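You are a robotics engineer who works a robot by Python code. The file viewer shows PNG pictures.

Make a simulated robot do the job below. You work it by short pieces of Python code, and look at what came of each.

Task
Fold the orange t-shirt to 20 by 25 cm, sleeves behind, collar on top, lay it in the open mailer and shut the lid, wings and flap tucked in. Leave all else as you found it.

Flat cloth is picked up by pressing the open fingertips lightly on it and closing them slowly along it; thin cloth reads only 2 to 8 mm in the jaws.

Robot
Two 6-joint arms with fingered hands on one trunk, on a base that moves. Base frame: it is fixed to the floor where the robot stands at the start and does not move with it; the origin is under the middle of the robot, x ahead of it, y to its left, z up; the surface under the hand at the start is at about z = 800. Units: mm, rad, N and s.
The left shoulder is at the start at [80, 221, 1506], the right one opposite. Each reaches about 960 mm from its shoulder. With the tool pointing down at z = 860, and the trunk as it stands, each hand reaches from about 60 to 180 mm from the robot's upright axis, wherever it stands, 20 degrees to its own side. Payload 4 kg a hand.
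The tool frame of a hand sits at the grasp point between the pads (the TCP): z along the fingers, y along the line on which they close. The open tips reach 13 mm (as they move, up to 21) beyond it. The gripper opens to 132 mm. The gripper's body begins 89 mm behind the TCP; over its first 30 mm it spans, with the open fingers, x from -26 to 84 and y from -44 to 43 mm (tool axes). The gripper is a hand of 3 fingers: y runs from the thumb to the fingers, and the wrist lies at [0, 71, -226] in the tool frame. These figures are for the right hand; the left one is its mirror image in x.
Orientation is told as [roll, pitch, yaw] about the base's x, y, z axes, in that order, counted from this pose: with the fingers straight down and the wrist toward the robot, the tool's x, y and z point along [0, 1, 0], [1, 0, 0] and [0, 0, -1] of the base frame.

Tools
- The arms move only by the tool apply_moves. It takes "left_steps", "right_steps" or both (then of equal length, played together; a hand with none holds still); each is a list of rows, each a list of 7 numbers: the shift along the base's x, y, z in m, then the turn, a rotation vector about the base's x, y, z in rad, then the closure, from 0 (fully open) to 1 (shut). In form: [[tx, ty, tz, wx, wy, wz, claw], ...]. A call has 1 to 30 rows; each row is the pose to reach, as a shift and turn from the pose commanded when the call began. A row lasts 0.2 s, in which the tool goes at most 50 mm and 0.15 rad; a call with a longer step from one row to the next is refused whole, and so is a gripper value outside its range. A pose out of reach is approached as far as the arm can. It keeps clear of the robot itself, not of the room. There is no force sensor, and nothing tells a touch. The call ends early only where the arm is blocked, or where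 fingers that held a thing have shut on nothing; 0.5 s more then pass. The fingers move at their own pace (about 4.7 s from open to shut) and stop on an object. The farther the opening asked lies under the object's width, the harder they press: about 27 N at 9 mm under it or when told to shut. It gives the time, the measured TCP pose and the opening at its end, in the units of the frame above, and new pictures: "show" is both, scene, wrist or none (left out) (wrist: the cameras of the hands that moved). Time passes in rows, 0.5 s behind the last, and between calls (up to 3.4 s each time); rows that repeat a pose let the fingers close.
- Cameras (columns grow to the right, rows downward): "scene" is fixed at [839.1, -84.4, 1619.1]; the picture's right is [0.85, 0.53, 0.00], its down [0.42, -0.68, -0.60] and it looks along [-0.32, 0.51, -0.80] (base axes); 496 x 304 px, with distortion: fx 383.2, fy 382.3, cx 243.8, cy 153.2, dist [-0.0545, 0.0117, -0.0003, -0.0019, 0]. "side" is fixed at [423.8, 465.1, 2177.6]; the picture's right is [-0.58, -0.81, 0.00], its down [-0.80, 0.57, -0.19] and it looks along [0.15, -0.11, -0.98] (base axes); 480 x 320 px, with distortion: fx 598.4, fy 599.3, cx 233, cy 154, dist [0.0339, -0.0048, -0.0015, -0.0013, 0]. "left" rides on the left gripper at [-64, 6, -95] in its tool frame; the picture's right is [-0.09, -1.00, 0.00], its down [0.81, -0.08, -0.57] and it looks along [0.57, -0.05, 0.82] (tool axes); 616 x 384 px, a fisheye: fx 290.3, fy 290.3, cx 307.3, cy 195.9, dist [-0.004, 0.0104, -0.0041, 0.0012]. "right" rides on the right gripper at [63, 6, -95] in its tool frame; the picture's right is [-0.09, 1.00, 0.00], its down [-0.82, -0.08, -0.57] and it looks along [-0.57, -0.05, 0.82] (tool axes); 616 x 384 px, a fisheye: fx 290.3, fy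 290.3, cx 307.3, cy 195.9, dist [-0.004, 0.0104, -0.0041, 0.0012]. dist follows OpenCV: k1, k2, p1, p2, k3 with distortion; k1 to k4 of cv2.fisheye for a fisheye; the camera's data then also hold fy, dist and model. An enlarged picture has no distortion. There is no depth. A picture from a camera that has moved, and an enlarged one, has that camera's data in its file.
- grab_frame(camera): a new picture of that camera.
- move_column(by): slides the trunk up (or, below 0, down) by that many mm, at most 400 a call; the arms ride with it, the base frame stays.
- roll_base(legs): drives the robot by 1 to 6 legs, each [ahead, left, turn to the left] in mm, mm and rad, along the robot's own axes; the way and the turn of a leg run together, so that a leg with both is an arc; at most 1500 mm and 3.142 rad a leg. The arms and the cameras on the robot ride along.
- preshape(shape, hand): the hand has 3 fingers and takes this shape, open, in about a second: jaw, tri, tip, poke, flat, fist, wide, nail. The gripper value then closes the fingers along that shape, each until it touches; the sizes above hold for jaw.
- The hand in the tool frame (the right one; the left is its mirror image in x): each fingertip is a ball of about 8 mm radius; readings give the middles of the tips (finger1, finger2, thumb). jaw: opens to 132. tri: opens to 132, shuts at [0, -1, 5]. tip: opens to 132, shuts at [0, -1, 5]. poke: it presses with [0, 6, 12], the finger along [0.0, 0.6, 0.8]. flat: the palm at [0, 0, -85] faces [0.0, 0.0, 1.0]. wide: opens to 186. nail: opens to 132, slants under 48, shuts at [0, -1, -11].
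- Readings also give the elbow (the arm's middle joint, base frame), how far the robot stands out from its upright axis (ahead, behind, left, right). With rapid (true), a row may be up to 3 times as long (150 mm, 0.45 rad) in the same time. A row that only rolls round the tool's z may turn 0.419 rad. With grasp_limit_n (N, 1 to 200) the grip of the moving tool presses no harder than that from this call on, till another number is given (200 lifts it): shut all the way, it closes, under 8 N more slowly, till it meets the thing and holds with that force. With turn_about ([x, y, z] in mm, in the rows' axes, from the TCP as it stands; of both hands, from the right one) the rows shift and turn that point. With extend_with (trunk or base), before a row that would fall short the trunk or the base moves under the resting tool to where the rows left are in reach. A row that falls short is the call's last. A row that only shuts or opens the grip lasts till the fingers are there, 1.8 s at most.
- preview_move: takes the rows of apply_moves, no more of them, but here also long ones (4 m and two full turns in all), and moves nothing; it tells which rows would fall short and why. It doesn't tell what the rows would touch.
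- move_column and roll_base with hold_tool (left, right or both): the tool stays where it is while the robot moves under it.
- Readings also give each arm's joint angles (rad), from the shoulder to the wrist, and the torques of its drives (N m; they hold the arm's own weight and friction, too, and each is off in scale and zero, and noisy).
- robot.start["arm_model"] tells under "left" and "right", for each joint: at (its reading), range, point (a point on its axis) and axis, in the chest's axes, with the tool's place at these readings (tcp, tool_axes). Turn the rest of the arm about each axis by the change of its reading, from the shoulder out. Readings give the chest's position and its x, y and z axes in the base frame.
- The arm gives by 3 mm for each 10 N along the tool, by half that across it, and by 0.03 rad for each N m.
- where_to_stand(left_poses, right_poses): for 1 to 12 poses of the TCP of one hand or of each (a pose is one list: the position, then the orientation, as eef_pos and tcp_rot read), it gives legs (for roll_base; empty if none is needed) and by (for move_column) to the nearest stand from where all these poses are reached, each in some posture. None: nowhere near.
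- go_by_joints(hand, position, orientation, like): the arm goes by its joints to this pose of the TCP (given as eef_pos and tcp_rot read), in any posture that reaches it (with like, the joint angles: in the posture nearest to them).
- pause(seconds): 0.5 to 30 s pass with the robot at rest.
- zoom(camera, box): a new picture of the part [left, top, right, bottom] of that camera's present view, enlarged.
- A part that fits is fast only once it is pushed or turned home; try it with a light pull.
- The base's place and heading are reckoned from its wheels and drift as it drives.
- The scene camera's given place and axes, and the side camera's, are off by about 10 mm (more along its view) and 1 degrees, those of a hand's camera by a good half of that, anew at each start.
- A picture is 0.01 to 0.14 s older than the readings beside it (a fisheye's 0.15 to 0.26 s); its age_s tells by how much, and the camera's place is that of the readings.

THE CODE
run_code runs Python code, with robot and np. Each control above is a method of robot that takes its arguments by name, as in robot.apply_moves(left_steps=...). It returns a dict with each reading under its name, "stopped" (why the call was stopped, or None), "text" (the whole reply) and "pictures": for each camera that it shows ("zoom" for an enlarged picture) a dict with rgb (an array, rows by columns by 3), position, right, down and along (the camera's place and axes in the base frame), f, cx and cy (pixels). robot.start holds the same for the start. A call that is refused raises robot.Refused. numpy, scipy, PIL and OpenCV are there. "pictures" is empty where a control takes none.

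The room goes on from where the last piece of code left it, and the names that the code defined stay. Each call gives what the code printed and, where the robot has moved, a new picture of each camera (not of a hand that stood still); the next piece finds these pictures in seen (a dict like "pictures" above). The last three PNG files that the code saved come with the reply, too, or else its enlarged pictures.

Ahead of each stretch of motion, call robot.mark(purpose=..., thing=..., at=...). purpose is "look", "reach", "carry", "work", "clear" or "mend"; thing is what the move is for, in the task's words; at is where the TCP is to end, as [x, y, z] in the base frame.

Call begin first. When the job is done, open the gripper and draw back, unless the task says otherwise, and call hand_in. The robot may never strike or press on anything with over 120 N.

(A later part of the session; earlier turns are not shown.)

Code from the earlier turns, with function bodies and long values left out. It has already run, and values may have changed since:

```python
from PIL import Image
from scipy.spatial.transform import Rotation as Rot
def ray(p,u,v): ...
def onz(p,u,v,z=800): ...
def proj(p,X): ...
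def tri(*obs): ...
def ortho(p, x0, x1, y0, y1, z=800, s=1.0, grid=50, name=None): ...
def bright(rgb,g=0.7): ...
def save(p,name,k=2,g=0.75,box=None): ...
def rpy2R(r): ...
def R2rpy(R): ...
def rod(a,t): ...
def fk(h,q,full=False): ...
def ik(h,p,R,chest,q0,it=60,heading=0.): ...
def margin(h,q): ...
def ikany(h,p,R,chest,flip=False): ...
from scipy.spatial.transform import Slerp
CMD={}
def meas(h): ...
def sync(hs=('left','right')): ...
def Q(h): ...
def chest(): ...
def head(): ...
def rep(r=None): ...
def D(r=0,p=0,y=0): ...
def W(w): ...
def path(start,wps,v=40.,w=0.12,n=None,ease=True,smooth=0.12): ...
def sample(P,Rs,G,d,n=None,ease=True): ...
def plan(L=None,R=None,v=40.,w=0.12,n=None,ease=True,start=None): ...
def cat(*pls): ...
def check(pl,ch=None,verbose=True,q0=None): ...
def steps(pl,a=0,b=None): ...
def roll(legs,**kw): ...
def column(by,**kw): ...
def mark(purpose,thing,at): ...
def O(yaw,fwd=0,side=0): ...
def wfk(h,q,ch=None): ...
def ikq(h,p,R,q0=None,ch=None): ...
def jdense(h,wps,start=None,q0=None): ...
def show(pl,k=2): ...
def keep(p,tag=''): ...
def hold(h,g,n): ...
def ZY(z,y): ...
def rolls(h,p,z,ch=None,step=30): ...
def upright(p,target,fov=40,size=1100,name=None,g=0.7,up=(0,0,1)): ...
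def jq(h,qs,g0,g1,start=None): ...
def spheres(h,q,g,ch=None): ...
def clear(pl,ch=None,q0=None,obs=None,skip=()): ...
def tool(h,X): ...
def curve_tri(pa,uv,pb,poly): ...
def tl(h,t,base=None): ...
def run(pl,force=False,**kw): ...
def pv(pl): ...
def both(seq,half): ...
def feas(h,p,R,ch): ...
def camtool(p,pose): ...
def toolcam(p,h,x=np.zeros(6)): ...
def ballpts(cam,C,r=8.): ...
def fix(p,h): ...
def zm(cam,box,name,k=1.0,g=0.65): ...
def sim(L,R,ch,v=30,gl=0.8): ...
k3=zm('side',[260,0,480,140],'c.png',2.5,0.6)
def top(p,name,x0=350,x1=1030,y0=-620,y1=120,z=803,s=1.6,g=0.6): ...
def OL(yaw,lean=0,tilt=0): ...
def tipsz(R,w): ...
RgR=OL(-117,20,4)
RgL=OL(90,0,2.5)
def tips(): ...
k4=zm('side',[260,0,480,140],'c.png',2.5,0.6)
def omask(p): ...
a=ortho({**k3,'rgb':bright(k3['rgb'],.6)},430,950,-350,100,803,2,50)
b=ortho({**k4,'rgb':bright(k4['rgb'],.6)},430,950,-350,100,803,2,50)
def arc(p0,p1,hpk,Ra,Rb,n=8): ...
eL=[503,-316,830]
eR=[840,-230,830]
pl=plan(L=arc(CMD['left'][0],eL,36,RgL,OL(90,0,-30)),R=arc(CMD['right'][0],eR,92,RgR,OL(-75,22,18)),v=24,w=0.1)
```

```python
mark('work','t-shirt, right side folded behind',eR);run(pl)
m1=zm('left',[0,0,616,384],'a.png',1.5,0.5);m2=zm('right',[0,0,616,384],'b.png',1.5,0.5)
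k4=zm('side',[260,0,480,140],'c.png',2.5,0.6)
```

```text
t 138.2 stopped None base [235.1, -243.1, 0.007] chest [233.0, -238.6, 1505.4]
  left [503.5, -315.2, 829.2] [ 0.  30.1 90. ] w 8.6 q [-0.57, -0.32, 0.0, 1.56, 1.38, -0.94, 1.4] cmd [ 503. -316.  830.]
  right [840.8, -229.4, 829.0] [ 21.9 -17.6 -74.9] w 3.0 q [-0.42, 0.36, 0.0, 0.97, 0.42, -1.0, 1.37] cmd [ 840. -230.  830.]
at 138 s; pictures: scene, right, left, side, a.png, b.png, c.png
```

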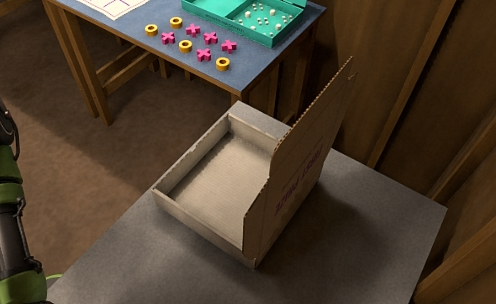

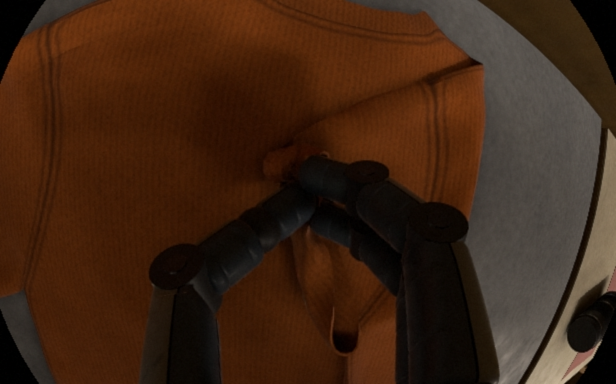

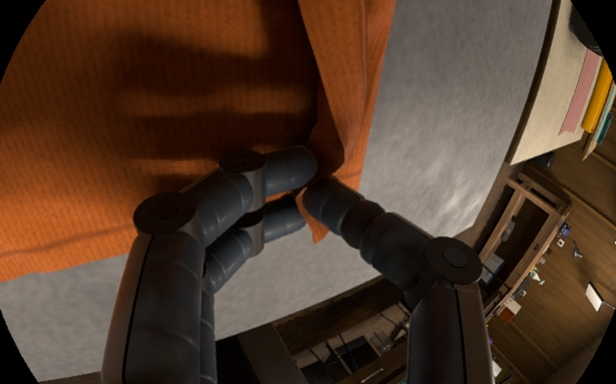

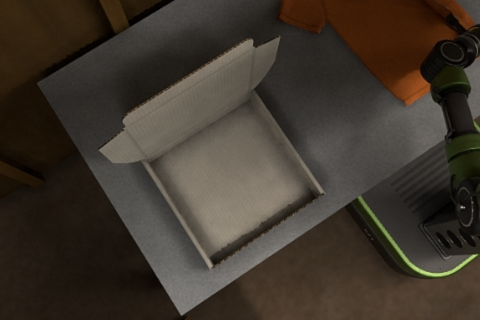

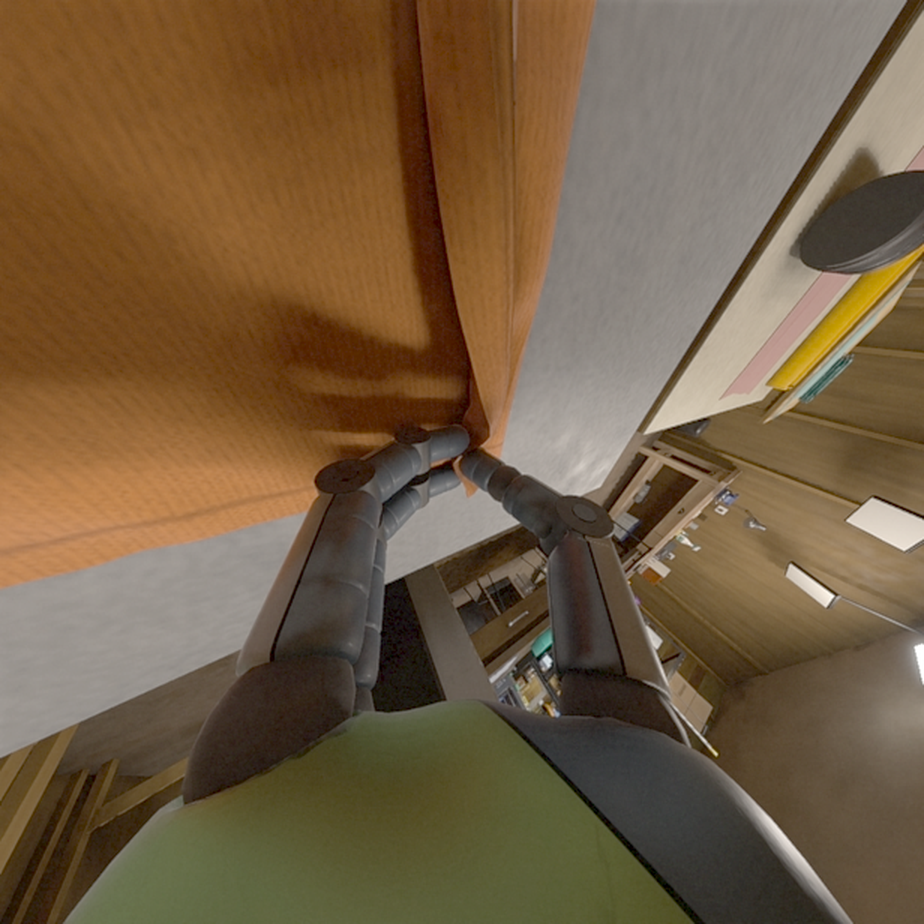

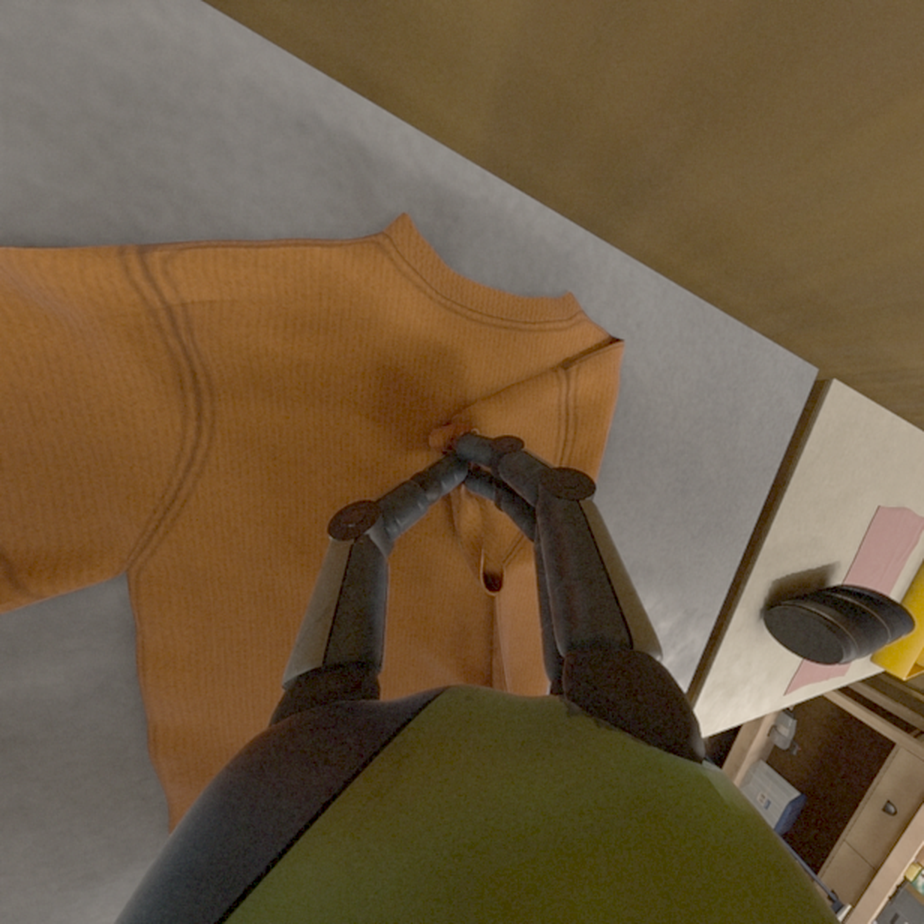

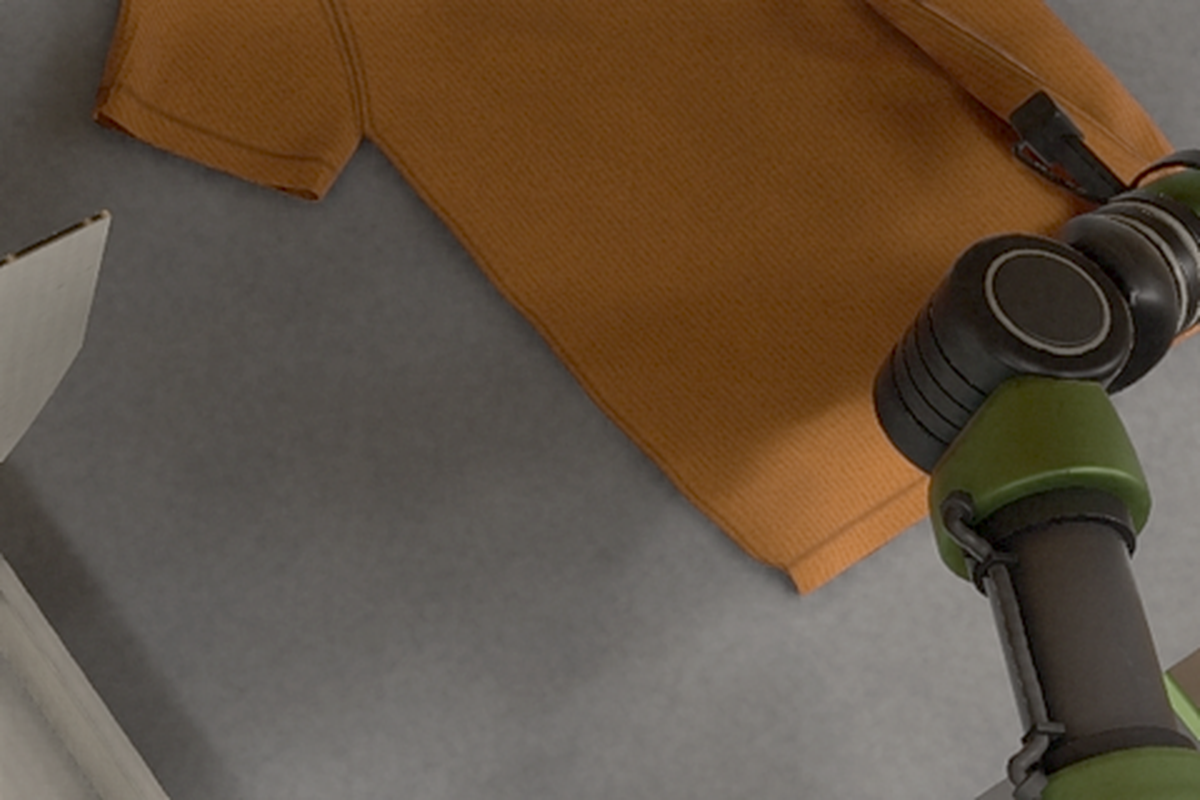

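```python
a=top(m2,None,600,1030,-480,-50,808,2.2);b=top(m1,None,430,860,-480,-50,808,2.2)
Image.fromarray(np.hstack([a,b])).save('a.png')
k5=zm('side',[410,0,480,70],'b.png',2.5,0.55)
m3=zm('right',[250,100,490,384],'c.png',1.5,0.5)
```

```text
at 138 s; pictures: a.png, b.png, c.png
```

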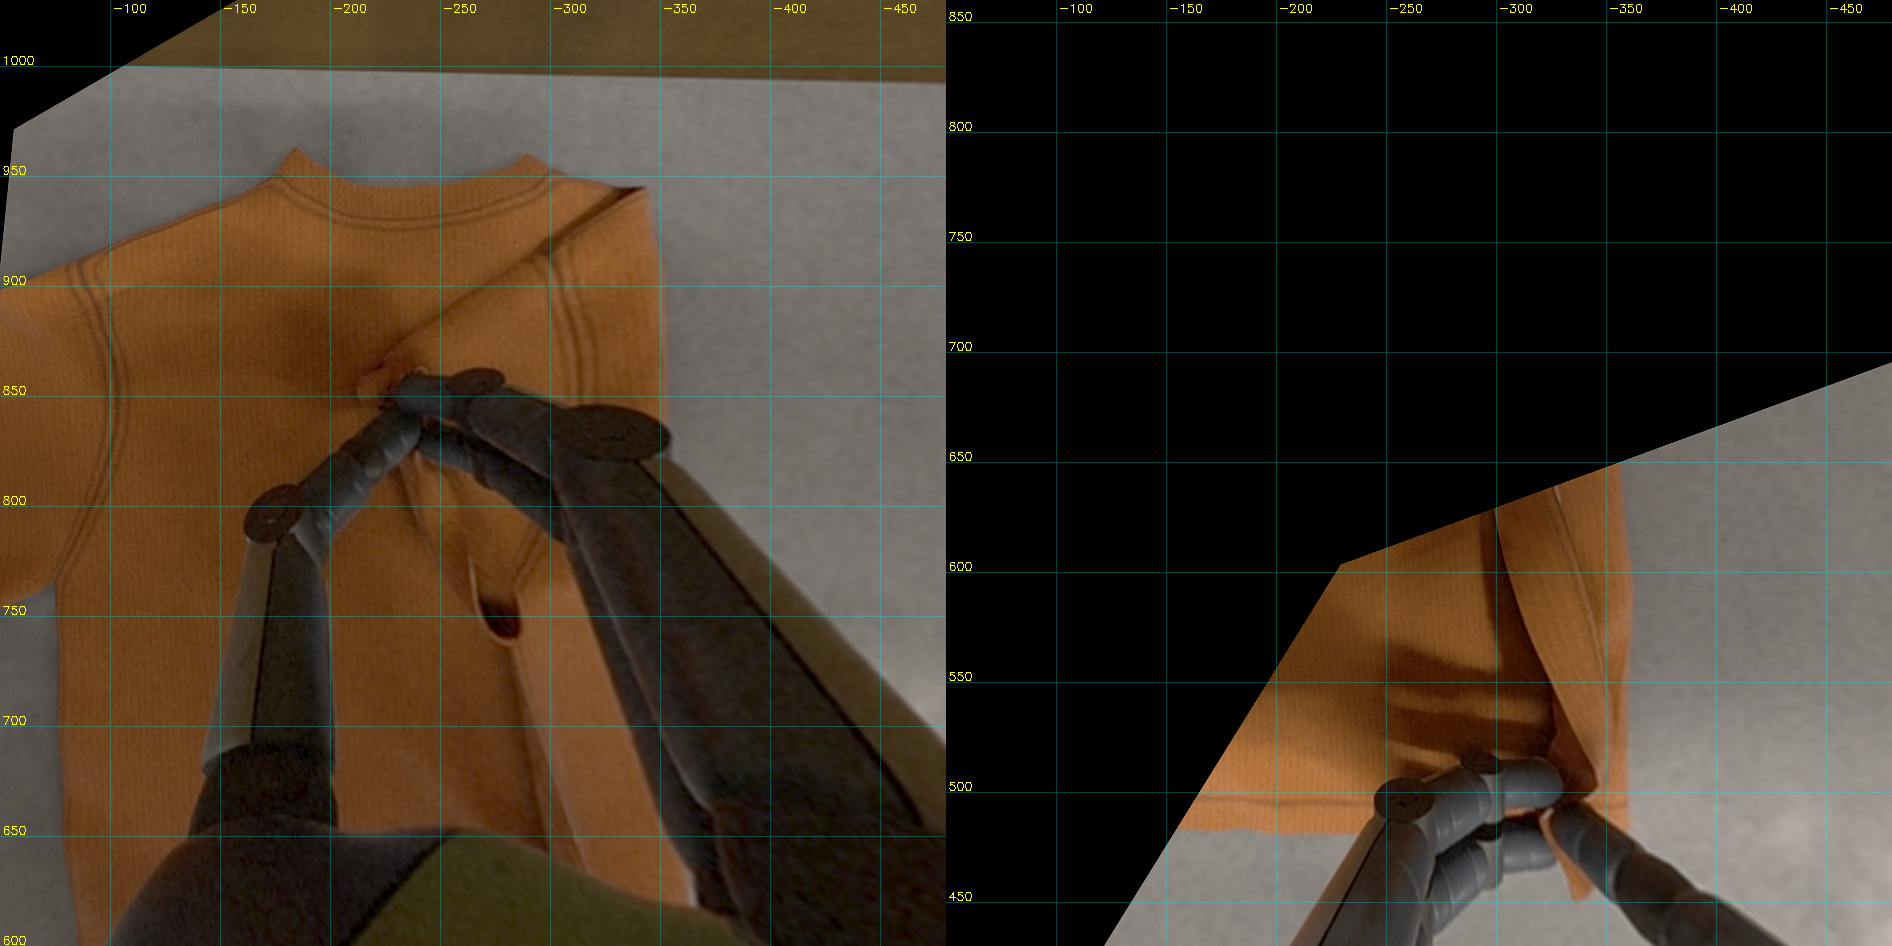

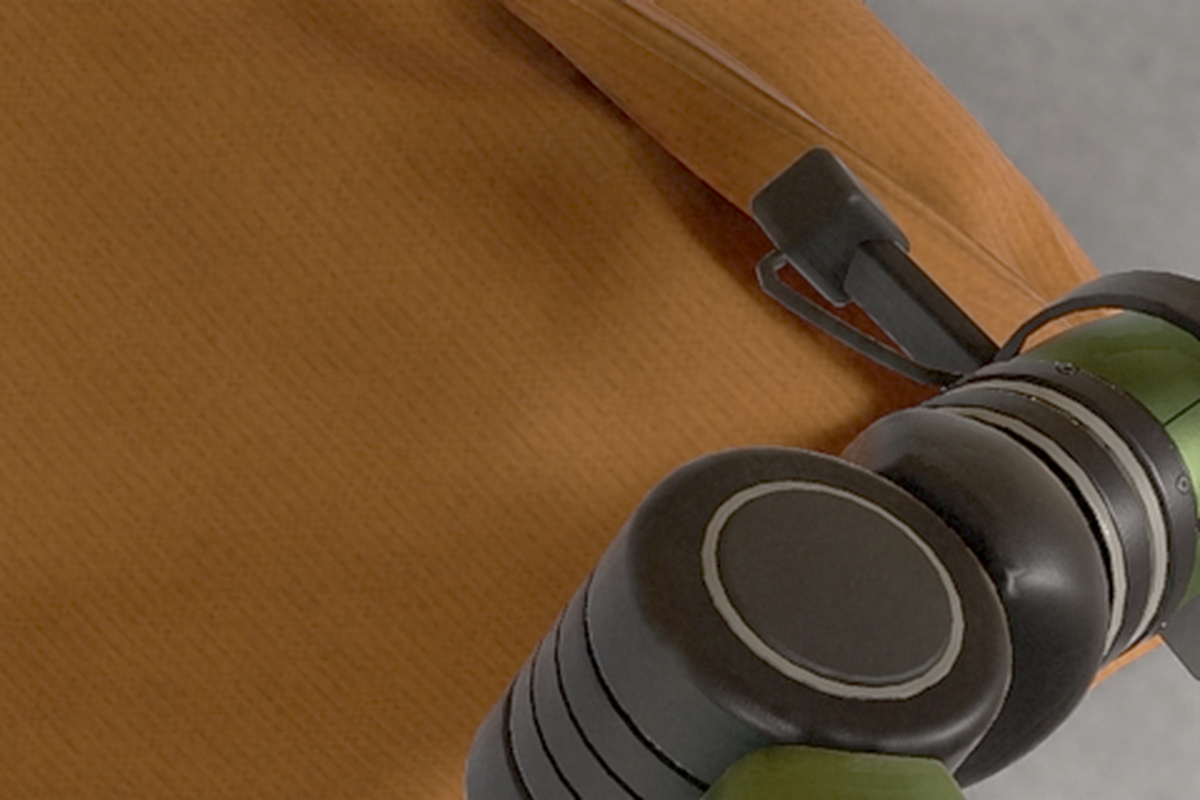

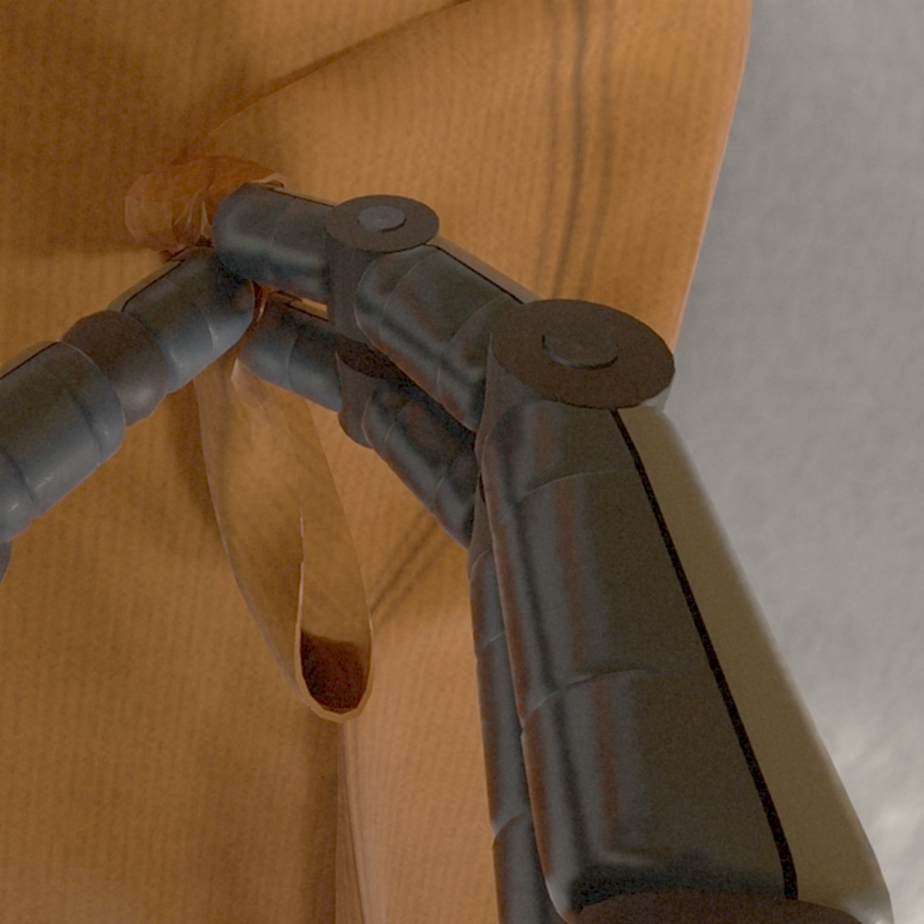

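```python
pA=plan(L=[([503,-308,828],OL(90,0,-15),None)],R=[([840,-227,829],OL(-75,22,12),None)],n=3)
pB=plan(L=[([503,-293,829],OL(90,0,0),W(26))],R=[([838,-211,832],OL(-75,22,4),W(26))],n=5,ease=False,start=pA)
pC=plan(L=[([503,-258,832],None,W(28)),([503,-225,880],None,W(30))],R=[([830,-180,838],None,W(28)),([825,-175,890],None,W(30))],v=22,ease=False,start=pB)
RgL2=OL(117,20,4);RgR2=OL(-90,0,2.5)
pD=plan(L=[([520,-70,930],OL(90,8),None),([650,-10,960],OL(100,18),None),([770,-15,960],OL(110,20),None),([835,-10,940],RgL2,W(32))],
        R=[([770,-270,930],OL(-85,20),None),([640,-290,940],OL(-90,10),None),([540,-210,940],OL(-90,3),None),([505,-120,930],RgR2,W(32))],v=40,start=pC)
pl=cat(pA,pB,pC,pD);check(pl);clear(pl);pv(pl)
```

```text
left 29 rows bad [] min margin 0.38 (17, 2) max dq 0.19 q [0.05, 0.14, 1.59, 0.48, -1.21, 1.8]
right 29 rows bad [] min margin 0.49 (28, 5) max dq 0.12 q [-0.96, -0.11, 1.87, 0.38, -1.23, 2.51]
clear {('left', 'table'): (13, 0, 'tip'), ('left', 'lid'): (32, 25, 'wrist'), ('right', 'table'): (14, 2, 'tip')} arms (40, 28, 'fore', 'flange')
['every row is in reach']
at 138 s; pictures: scene, side
```

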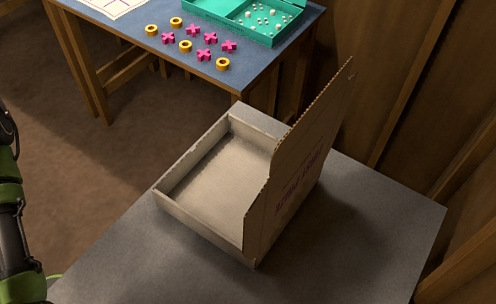

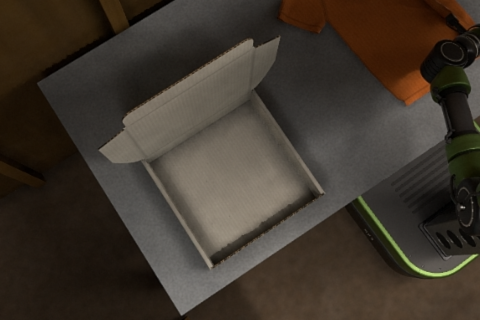

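```python
mark('clear','t-shirt, right side',[825,-175,890]);run(cat(pA,pB,pC))
m1=zm('left',[0,0,616,384],None);m2=zm('right',[0,0,616,384],None)
a=top(m2,None,430,1030,-450,50,808,1.8);b=top(m1,None,430,1030,-450,50,808,1.8)
Image.fromarray(np.hstack([a,b])).save('a.png')
k5=zm('side',[400,0,480,70],'b.png',2.5,0.55)
```

```text
t 141.6 stopped None base [235.1, -243.1, 0.007] chest [233.0, -238.5, 1505.4]
  left [503.3, -224.0, 879.1] [ 0.1  0.2 89.9] w 29.4 q [-0.62, -0.39, 0.0, 1.96, 0.61, -1.19, 2.06] cmd [ 503. -225.  880.]
  right [825.9, -175.1, 889.1] [ 21.9  -4.  -75. ] w 29.4 q [-0.44, 0.32, 0.0, 1.2, 0.63, -1.13, 1.43] cmd [ 825. -175.  890.]
at 142 s; pictures: scene, right, left, side, a.png, b.png
```

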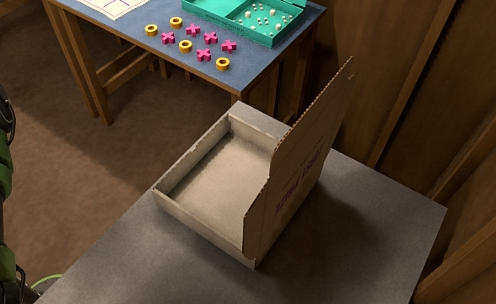

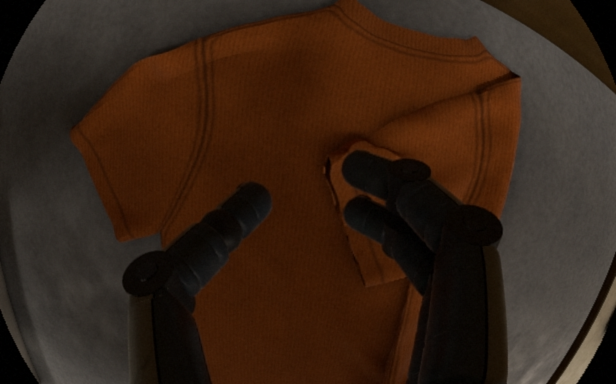

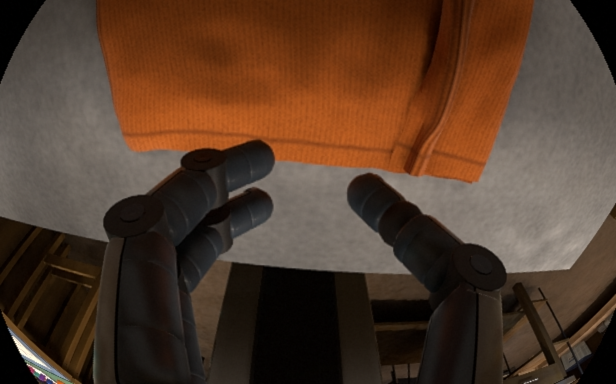

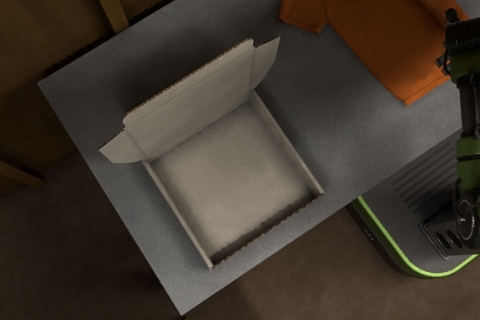

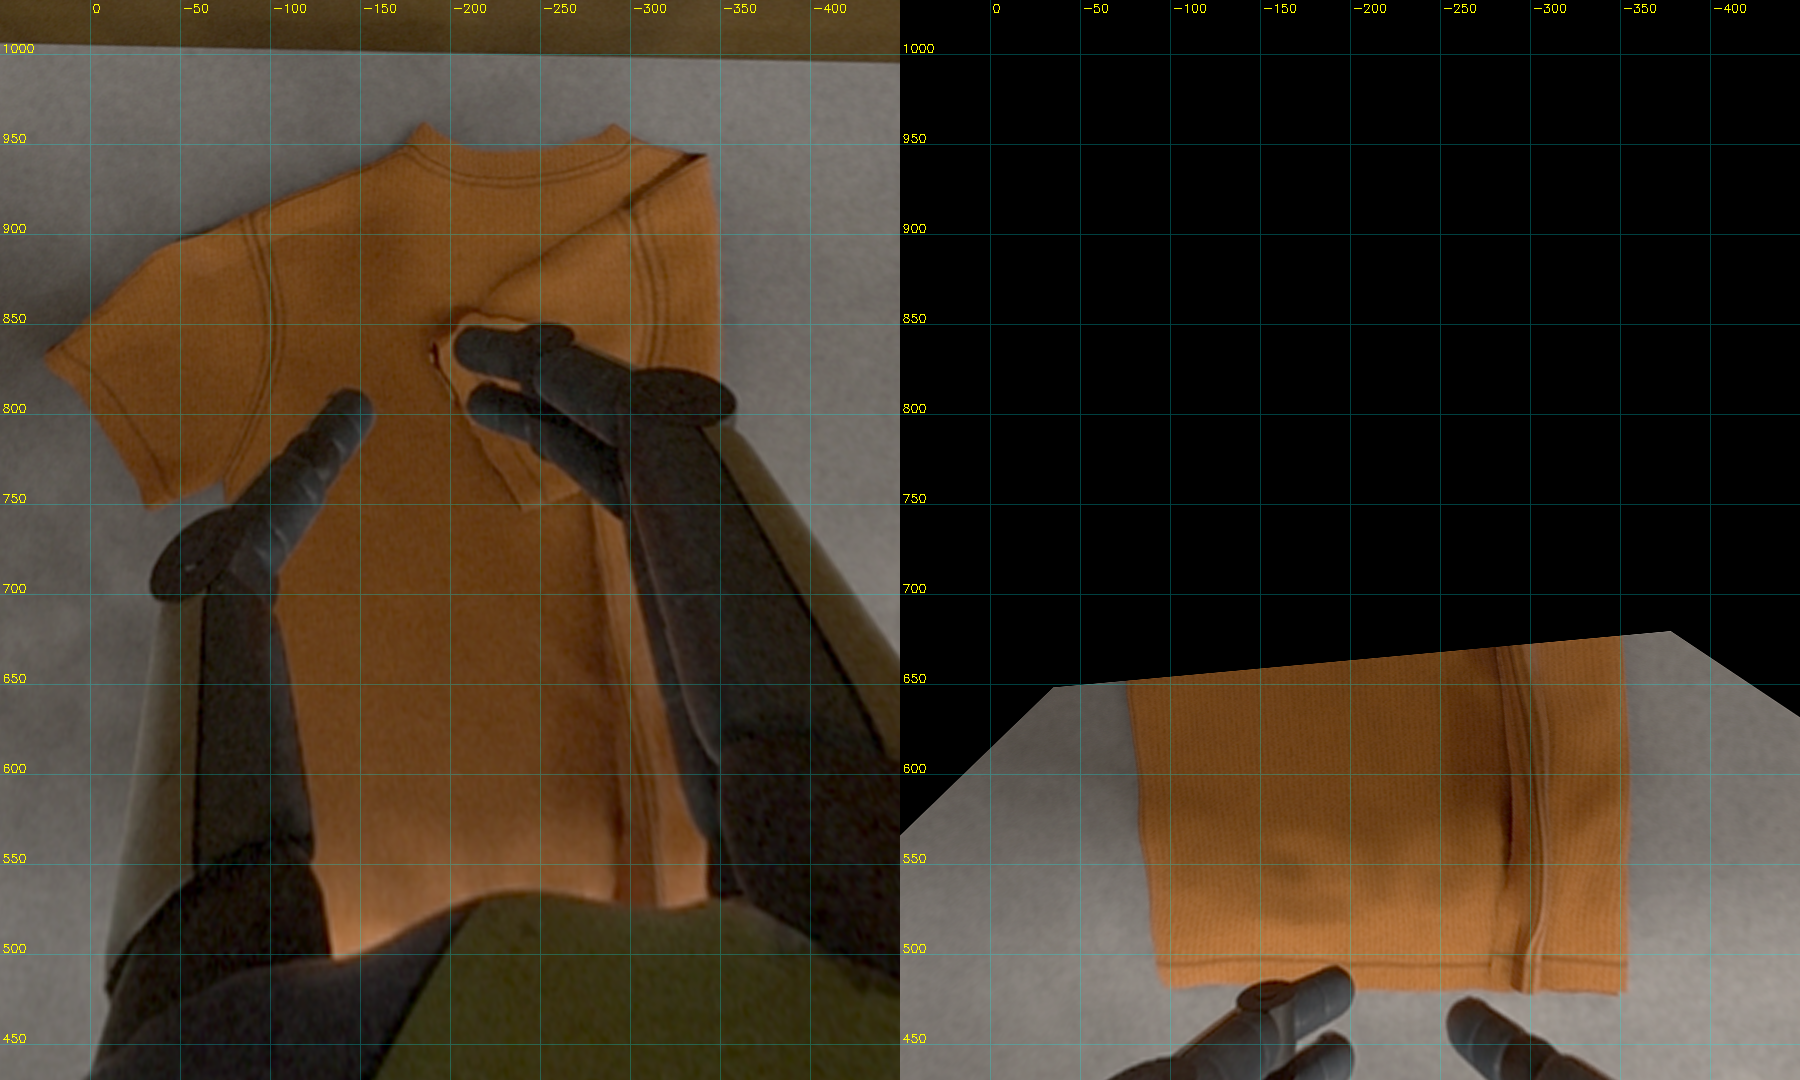

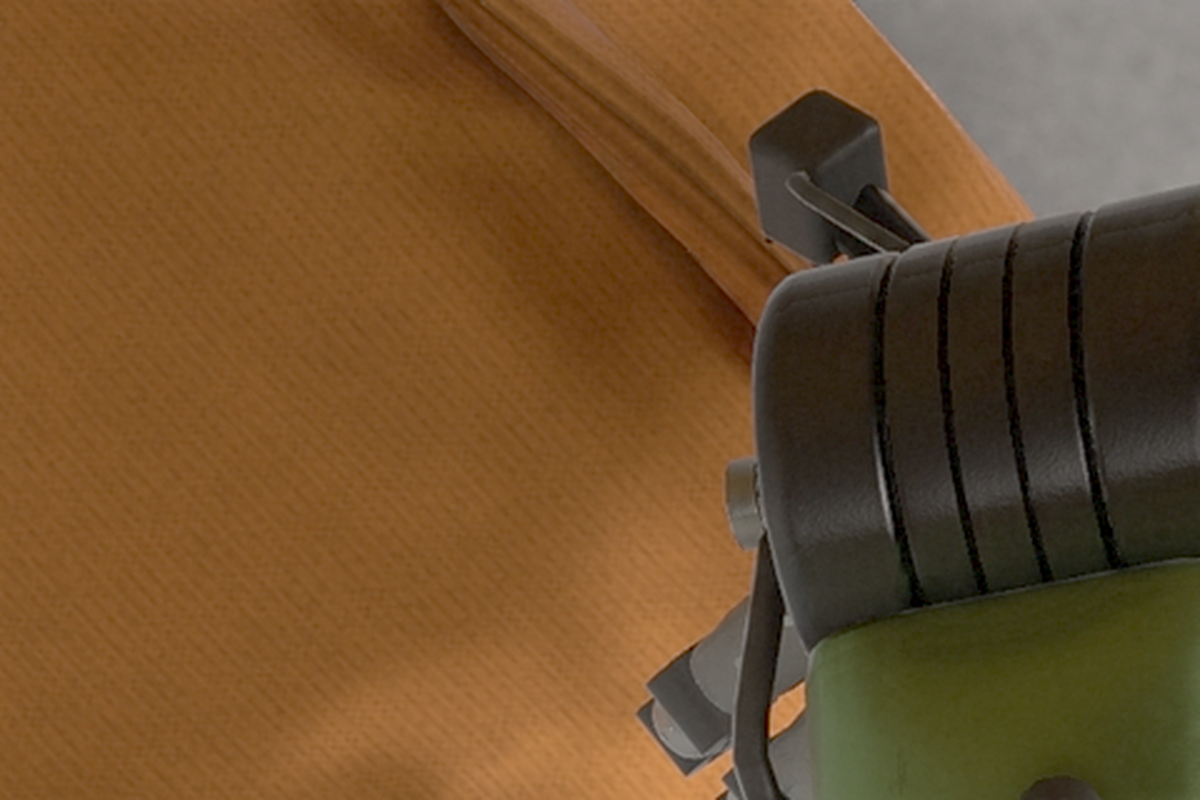

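```python
m3=zm('left',[370,0,550,200],'a.png',1.8,0.55)
m4=zm('right',[290,60,540,330],'b.png',1.8,0.5)
m5=zm('right',[50,20,260,260],None)
top(m5,'c.png',720,950,-150,60,805,4)
```

```text
at 142 s; pictures: a.png, b.png, c.png
```

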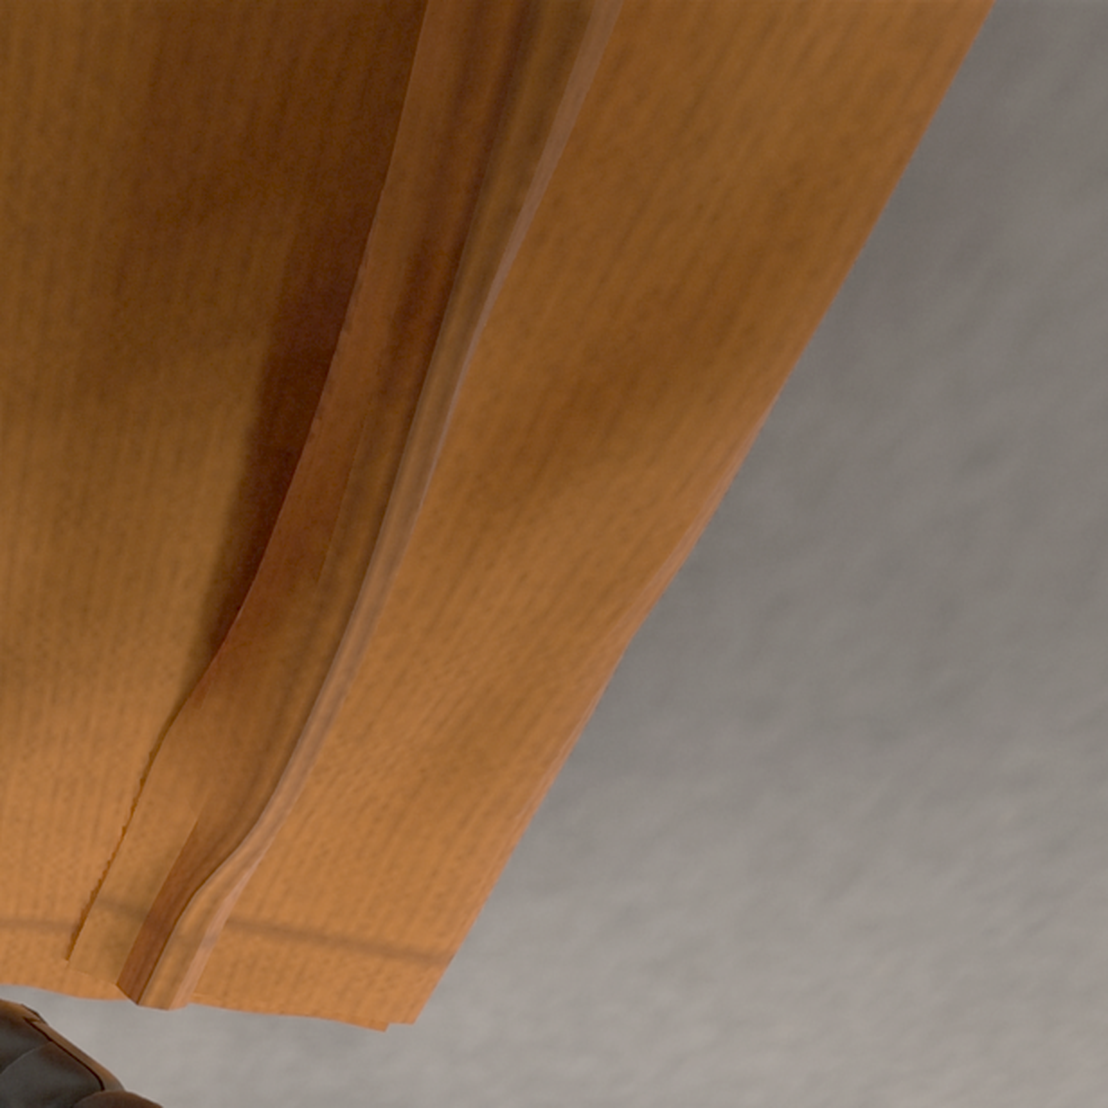

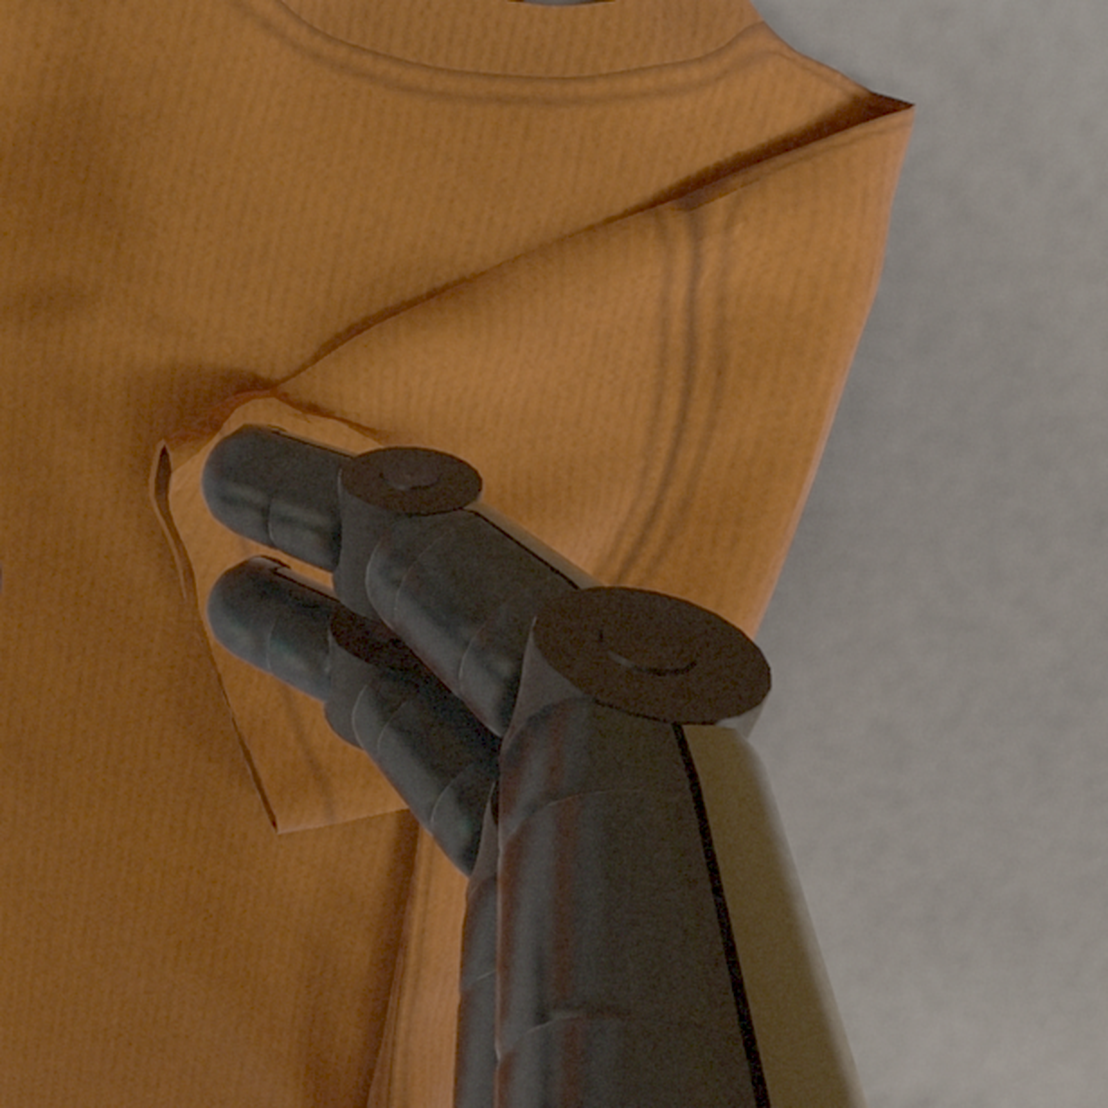

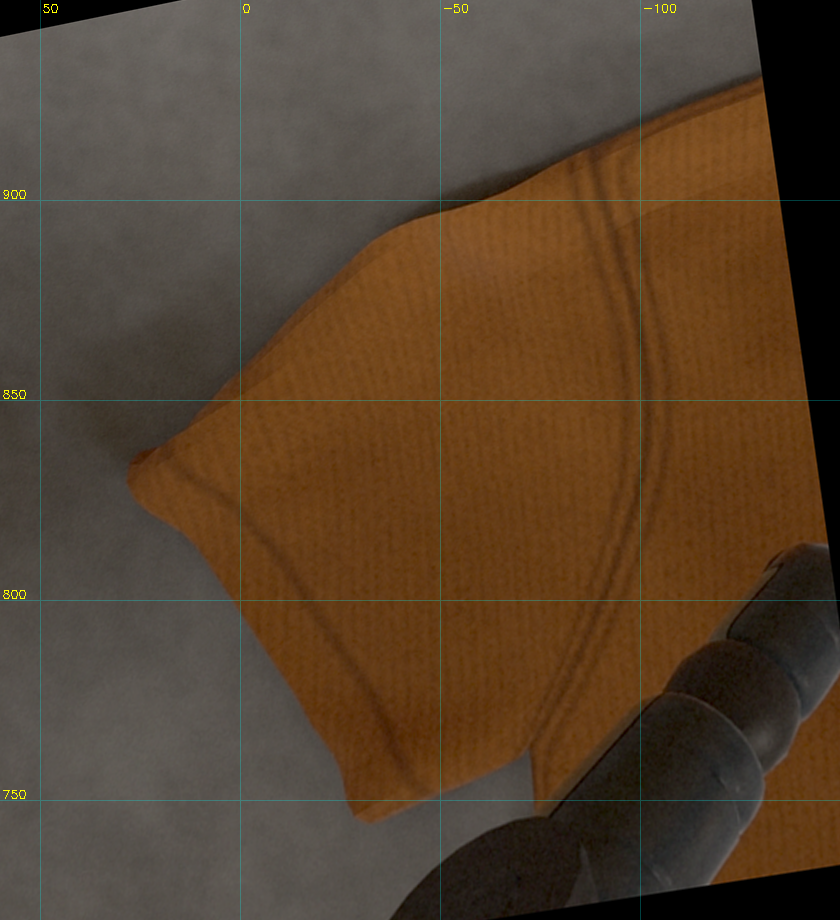

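```python
pD=plan(L=[([520,-70,930],OL(90,8),None),([650,-20,960],OL(100,18),None),([770,-20,950],OL(112,20),None),([828,-12,900],OL(120,20,4),W(32))],
        R=[([770,-270,930],OL(-85,20),None),([640,-290,940],OL(-90,10),None),([540,-210,930],OL(-90,3),None),([503,-117,885],RgR2,W(32))],v=40)
check(pD);clear(pD)
mark('reach','left sleeve and hem corner of the t-shirt',[828,-12,900]);run(pD)
m1=zm('left',[0,0,616,384],None);m2=zm('right',[0,0,616,384],None)
a=top(m1,None,430,1030,-420,80,805,1.8);b=top(m2,None,430,1030,-420,80,805,1.8)
Image.fromarray(np.hstack([a,b])).save('a.png')
m5=zm('left',[200,60,460,320],None);top(m5,'c.png',720,950,-150,60,805,4)
```

```text
left 16 rows bad [] min margin 0.38 (4, 2) max dq 0.20 q [0.03, 0.12, 1.5, 0.47, -1.08, 1.81]
right 16 rows bad [] min margin 0.54 (15, 5) max dq 0.11 q [-0.97, -0.11, 1.74, 0.39, -1.1, 2.47]
clear {('left', 'table'): (71, 0, 'tip'), ('left', 'lid'): (40, 11, 'wrist'), ('right', 'table'): (72, 15, 'tip')} arms (47, 15, 'fore', 'wrist')
t 145.4 stopped None base [235.1, -243.1, 0.007] chest [232.9, -238.4, 1505.4]
  left [828.2, -11.5, 899.1] [-20.   -4.  119.8] w 31.0 q [0.04, 0.11, 0.0, 1.51, 0.47, -1.08, 1.8] cmd [828. -12. 900.]
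  right [503.5, -116.9, 884.4] [ -0.1  -2.5 -90. ] w 31.0 q [-0.97, -0.11, 0.0, 1.75, 0.39, -1.1, 2.46] cmd [ 503. -117.  885.]
at 145 s; pictures: scene, right, left, side, a.png, c.png
```

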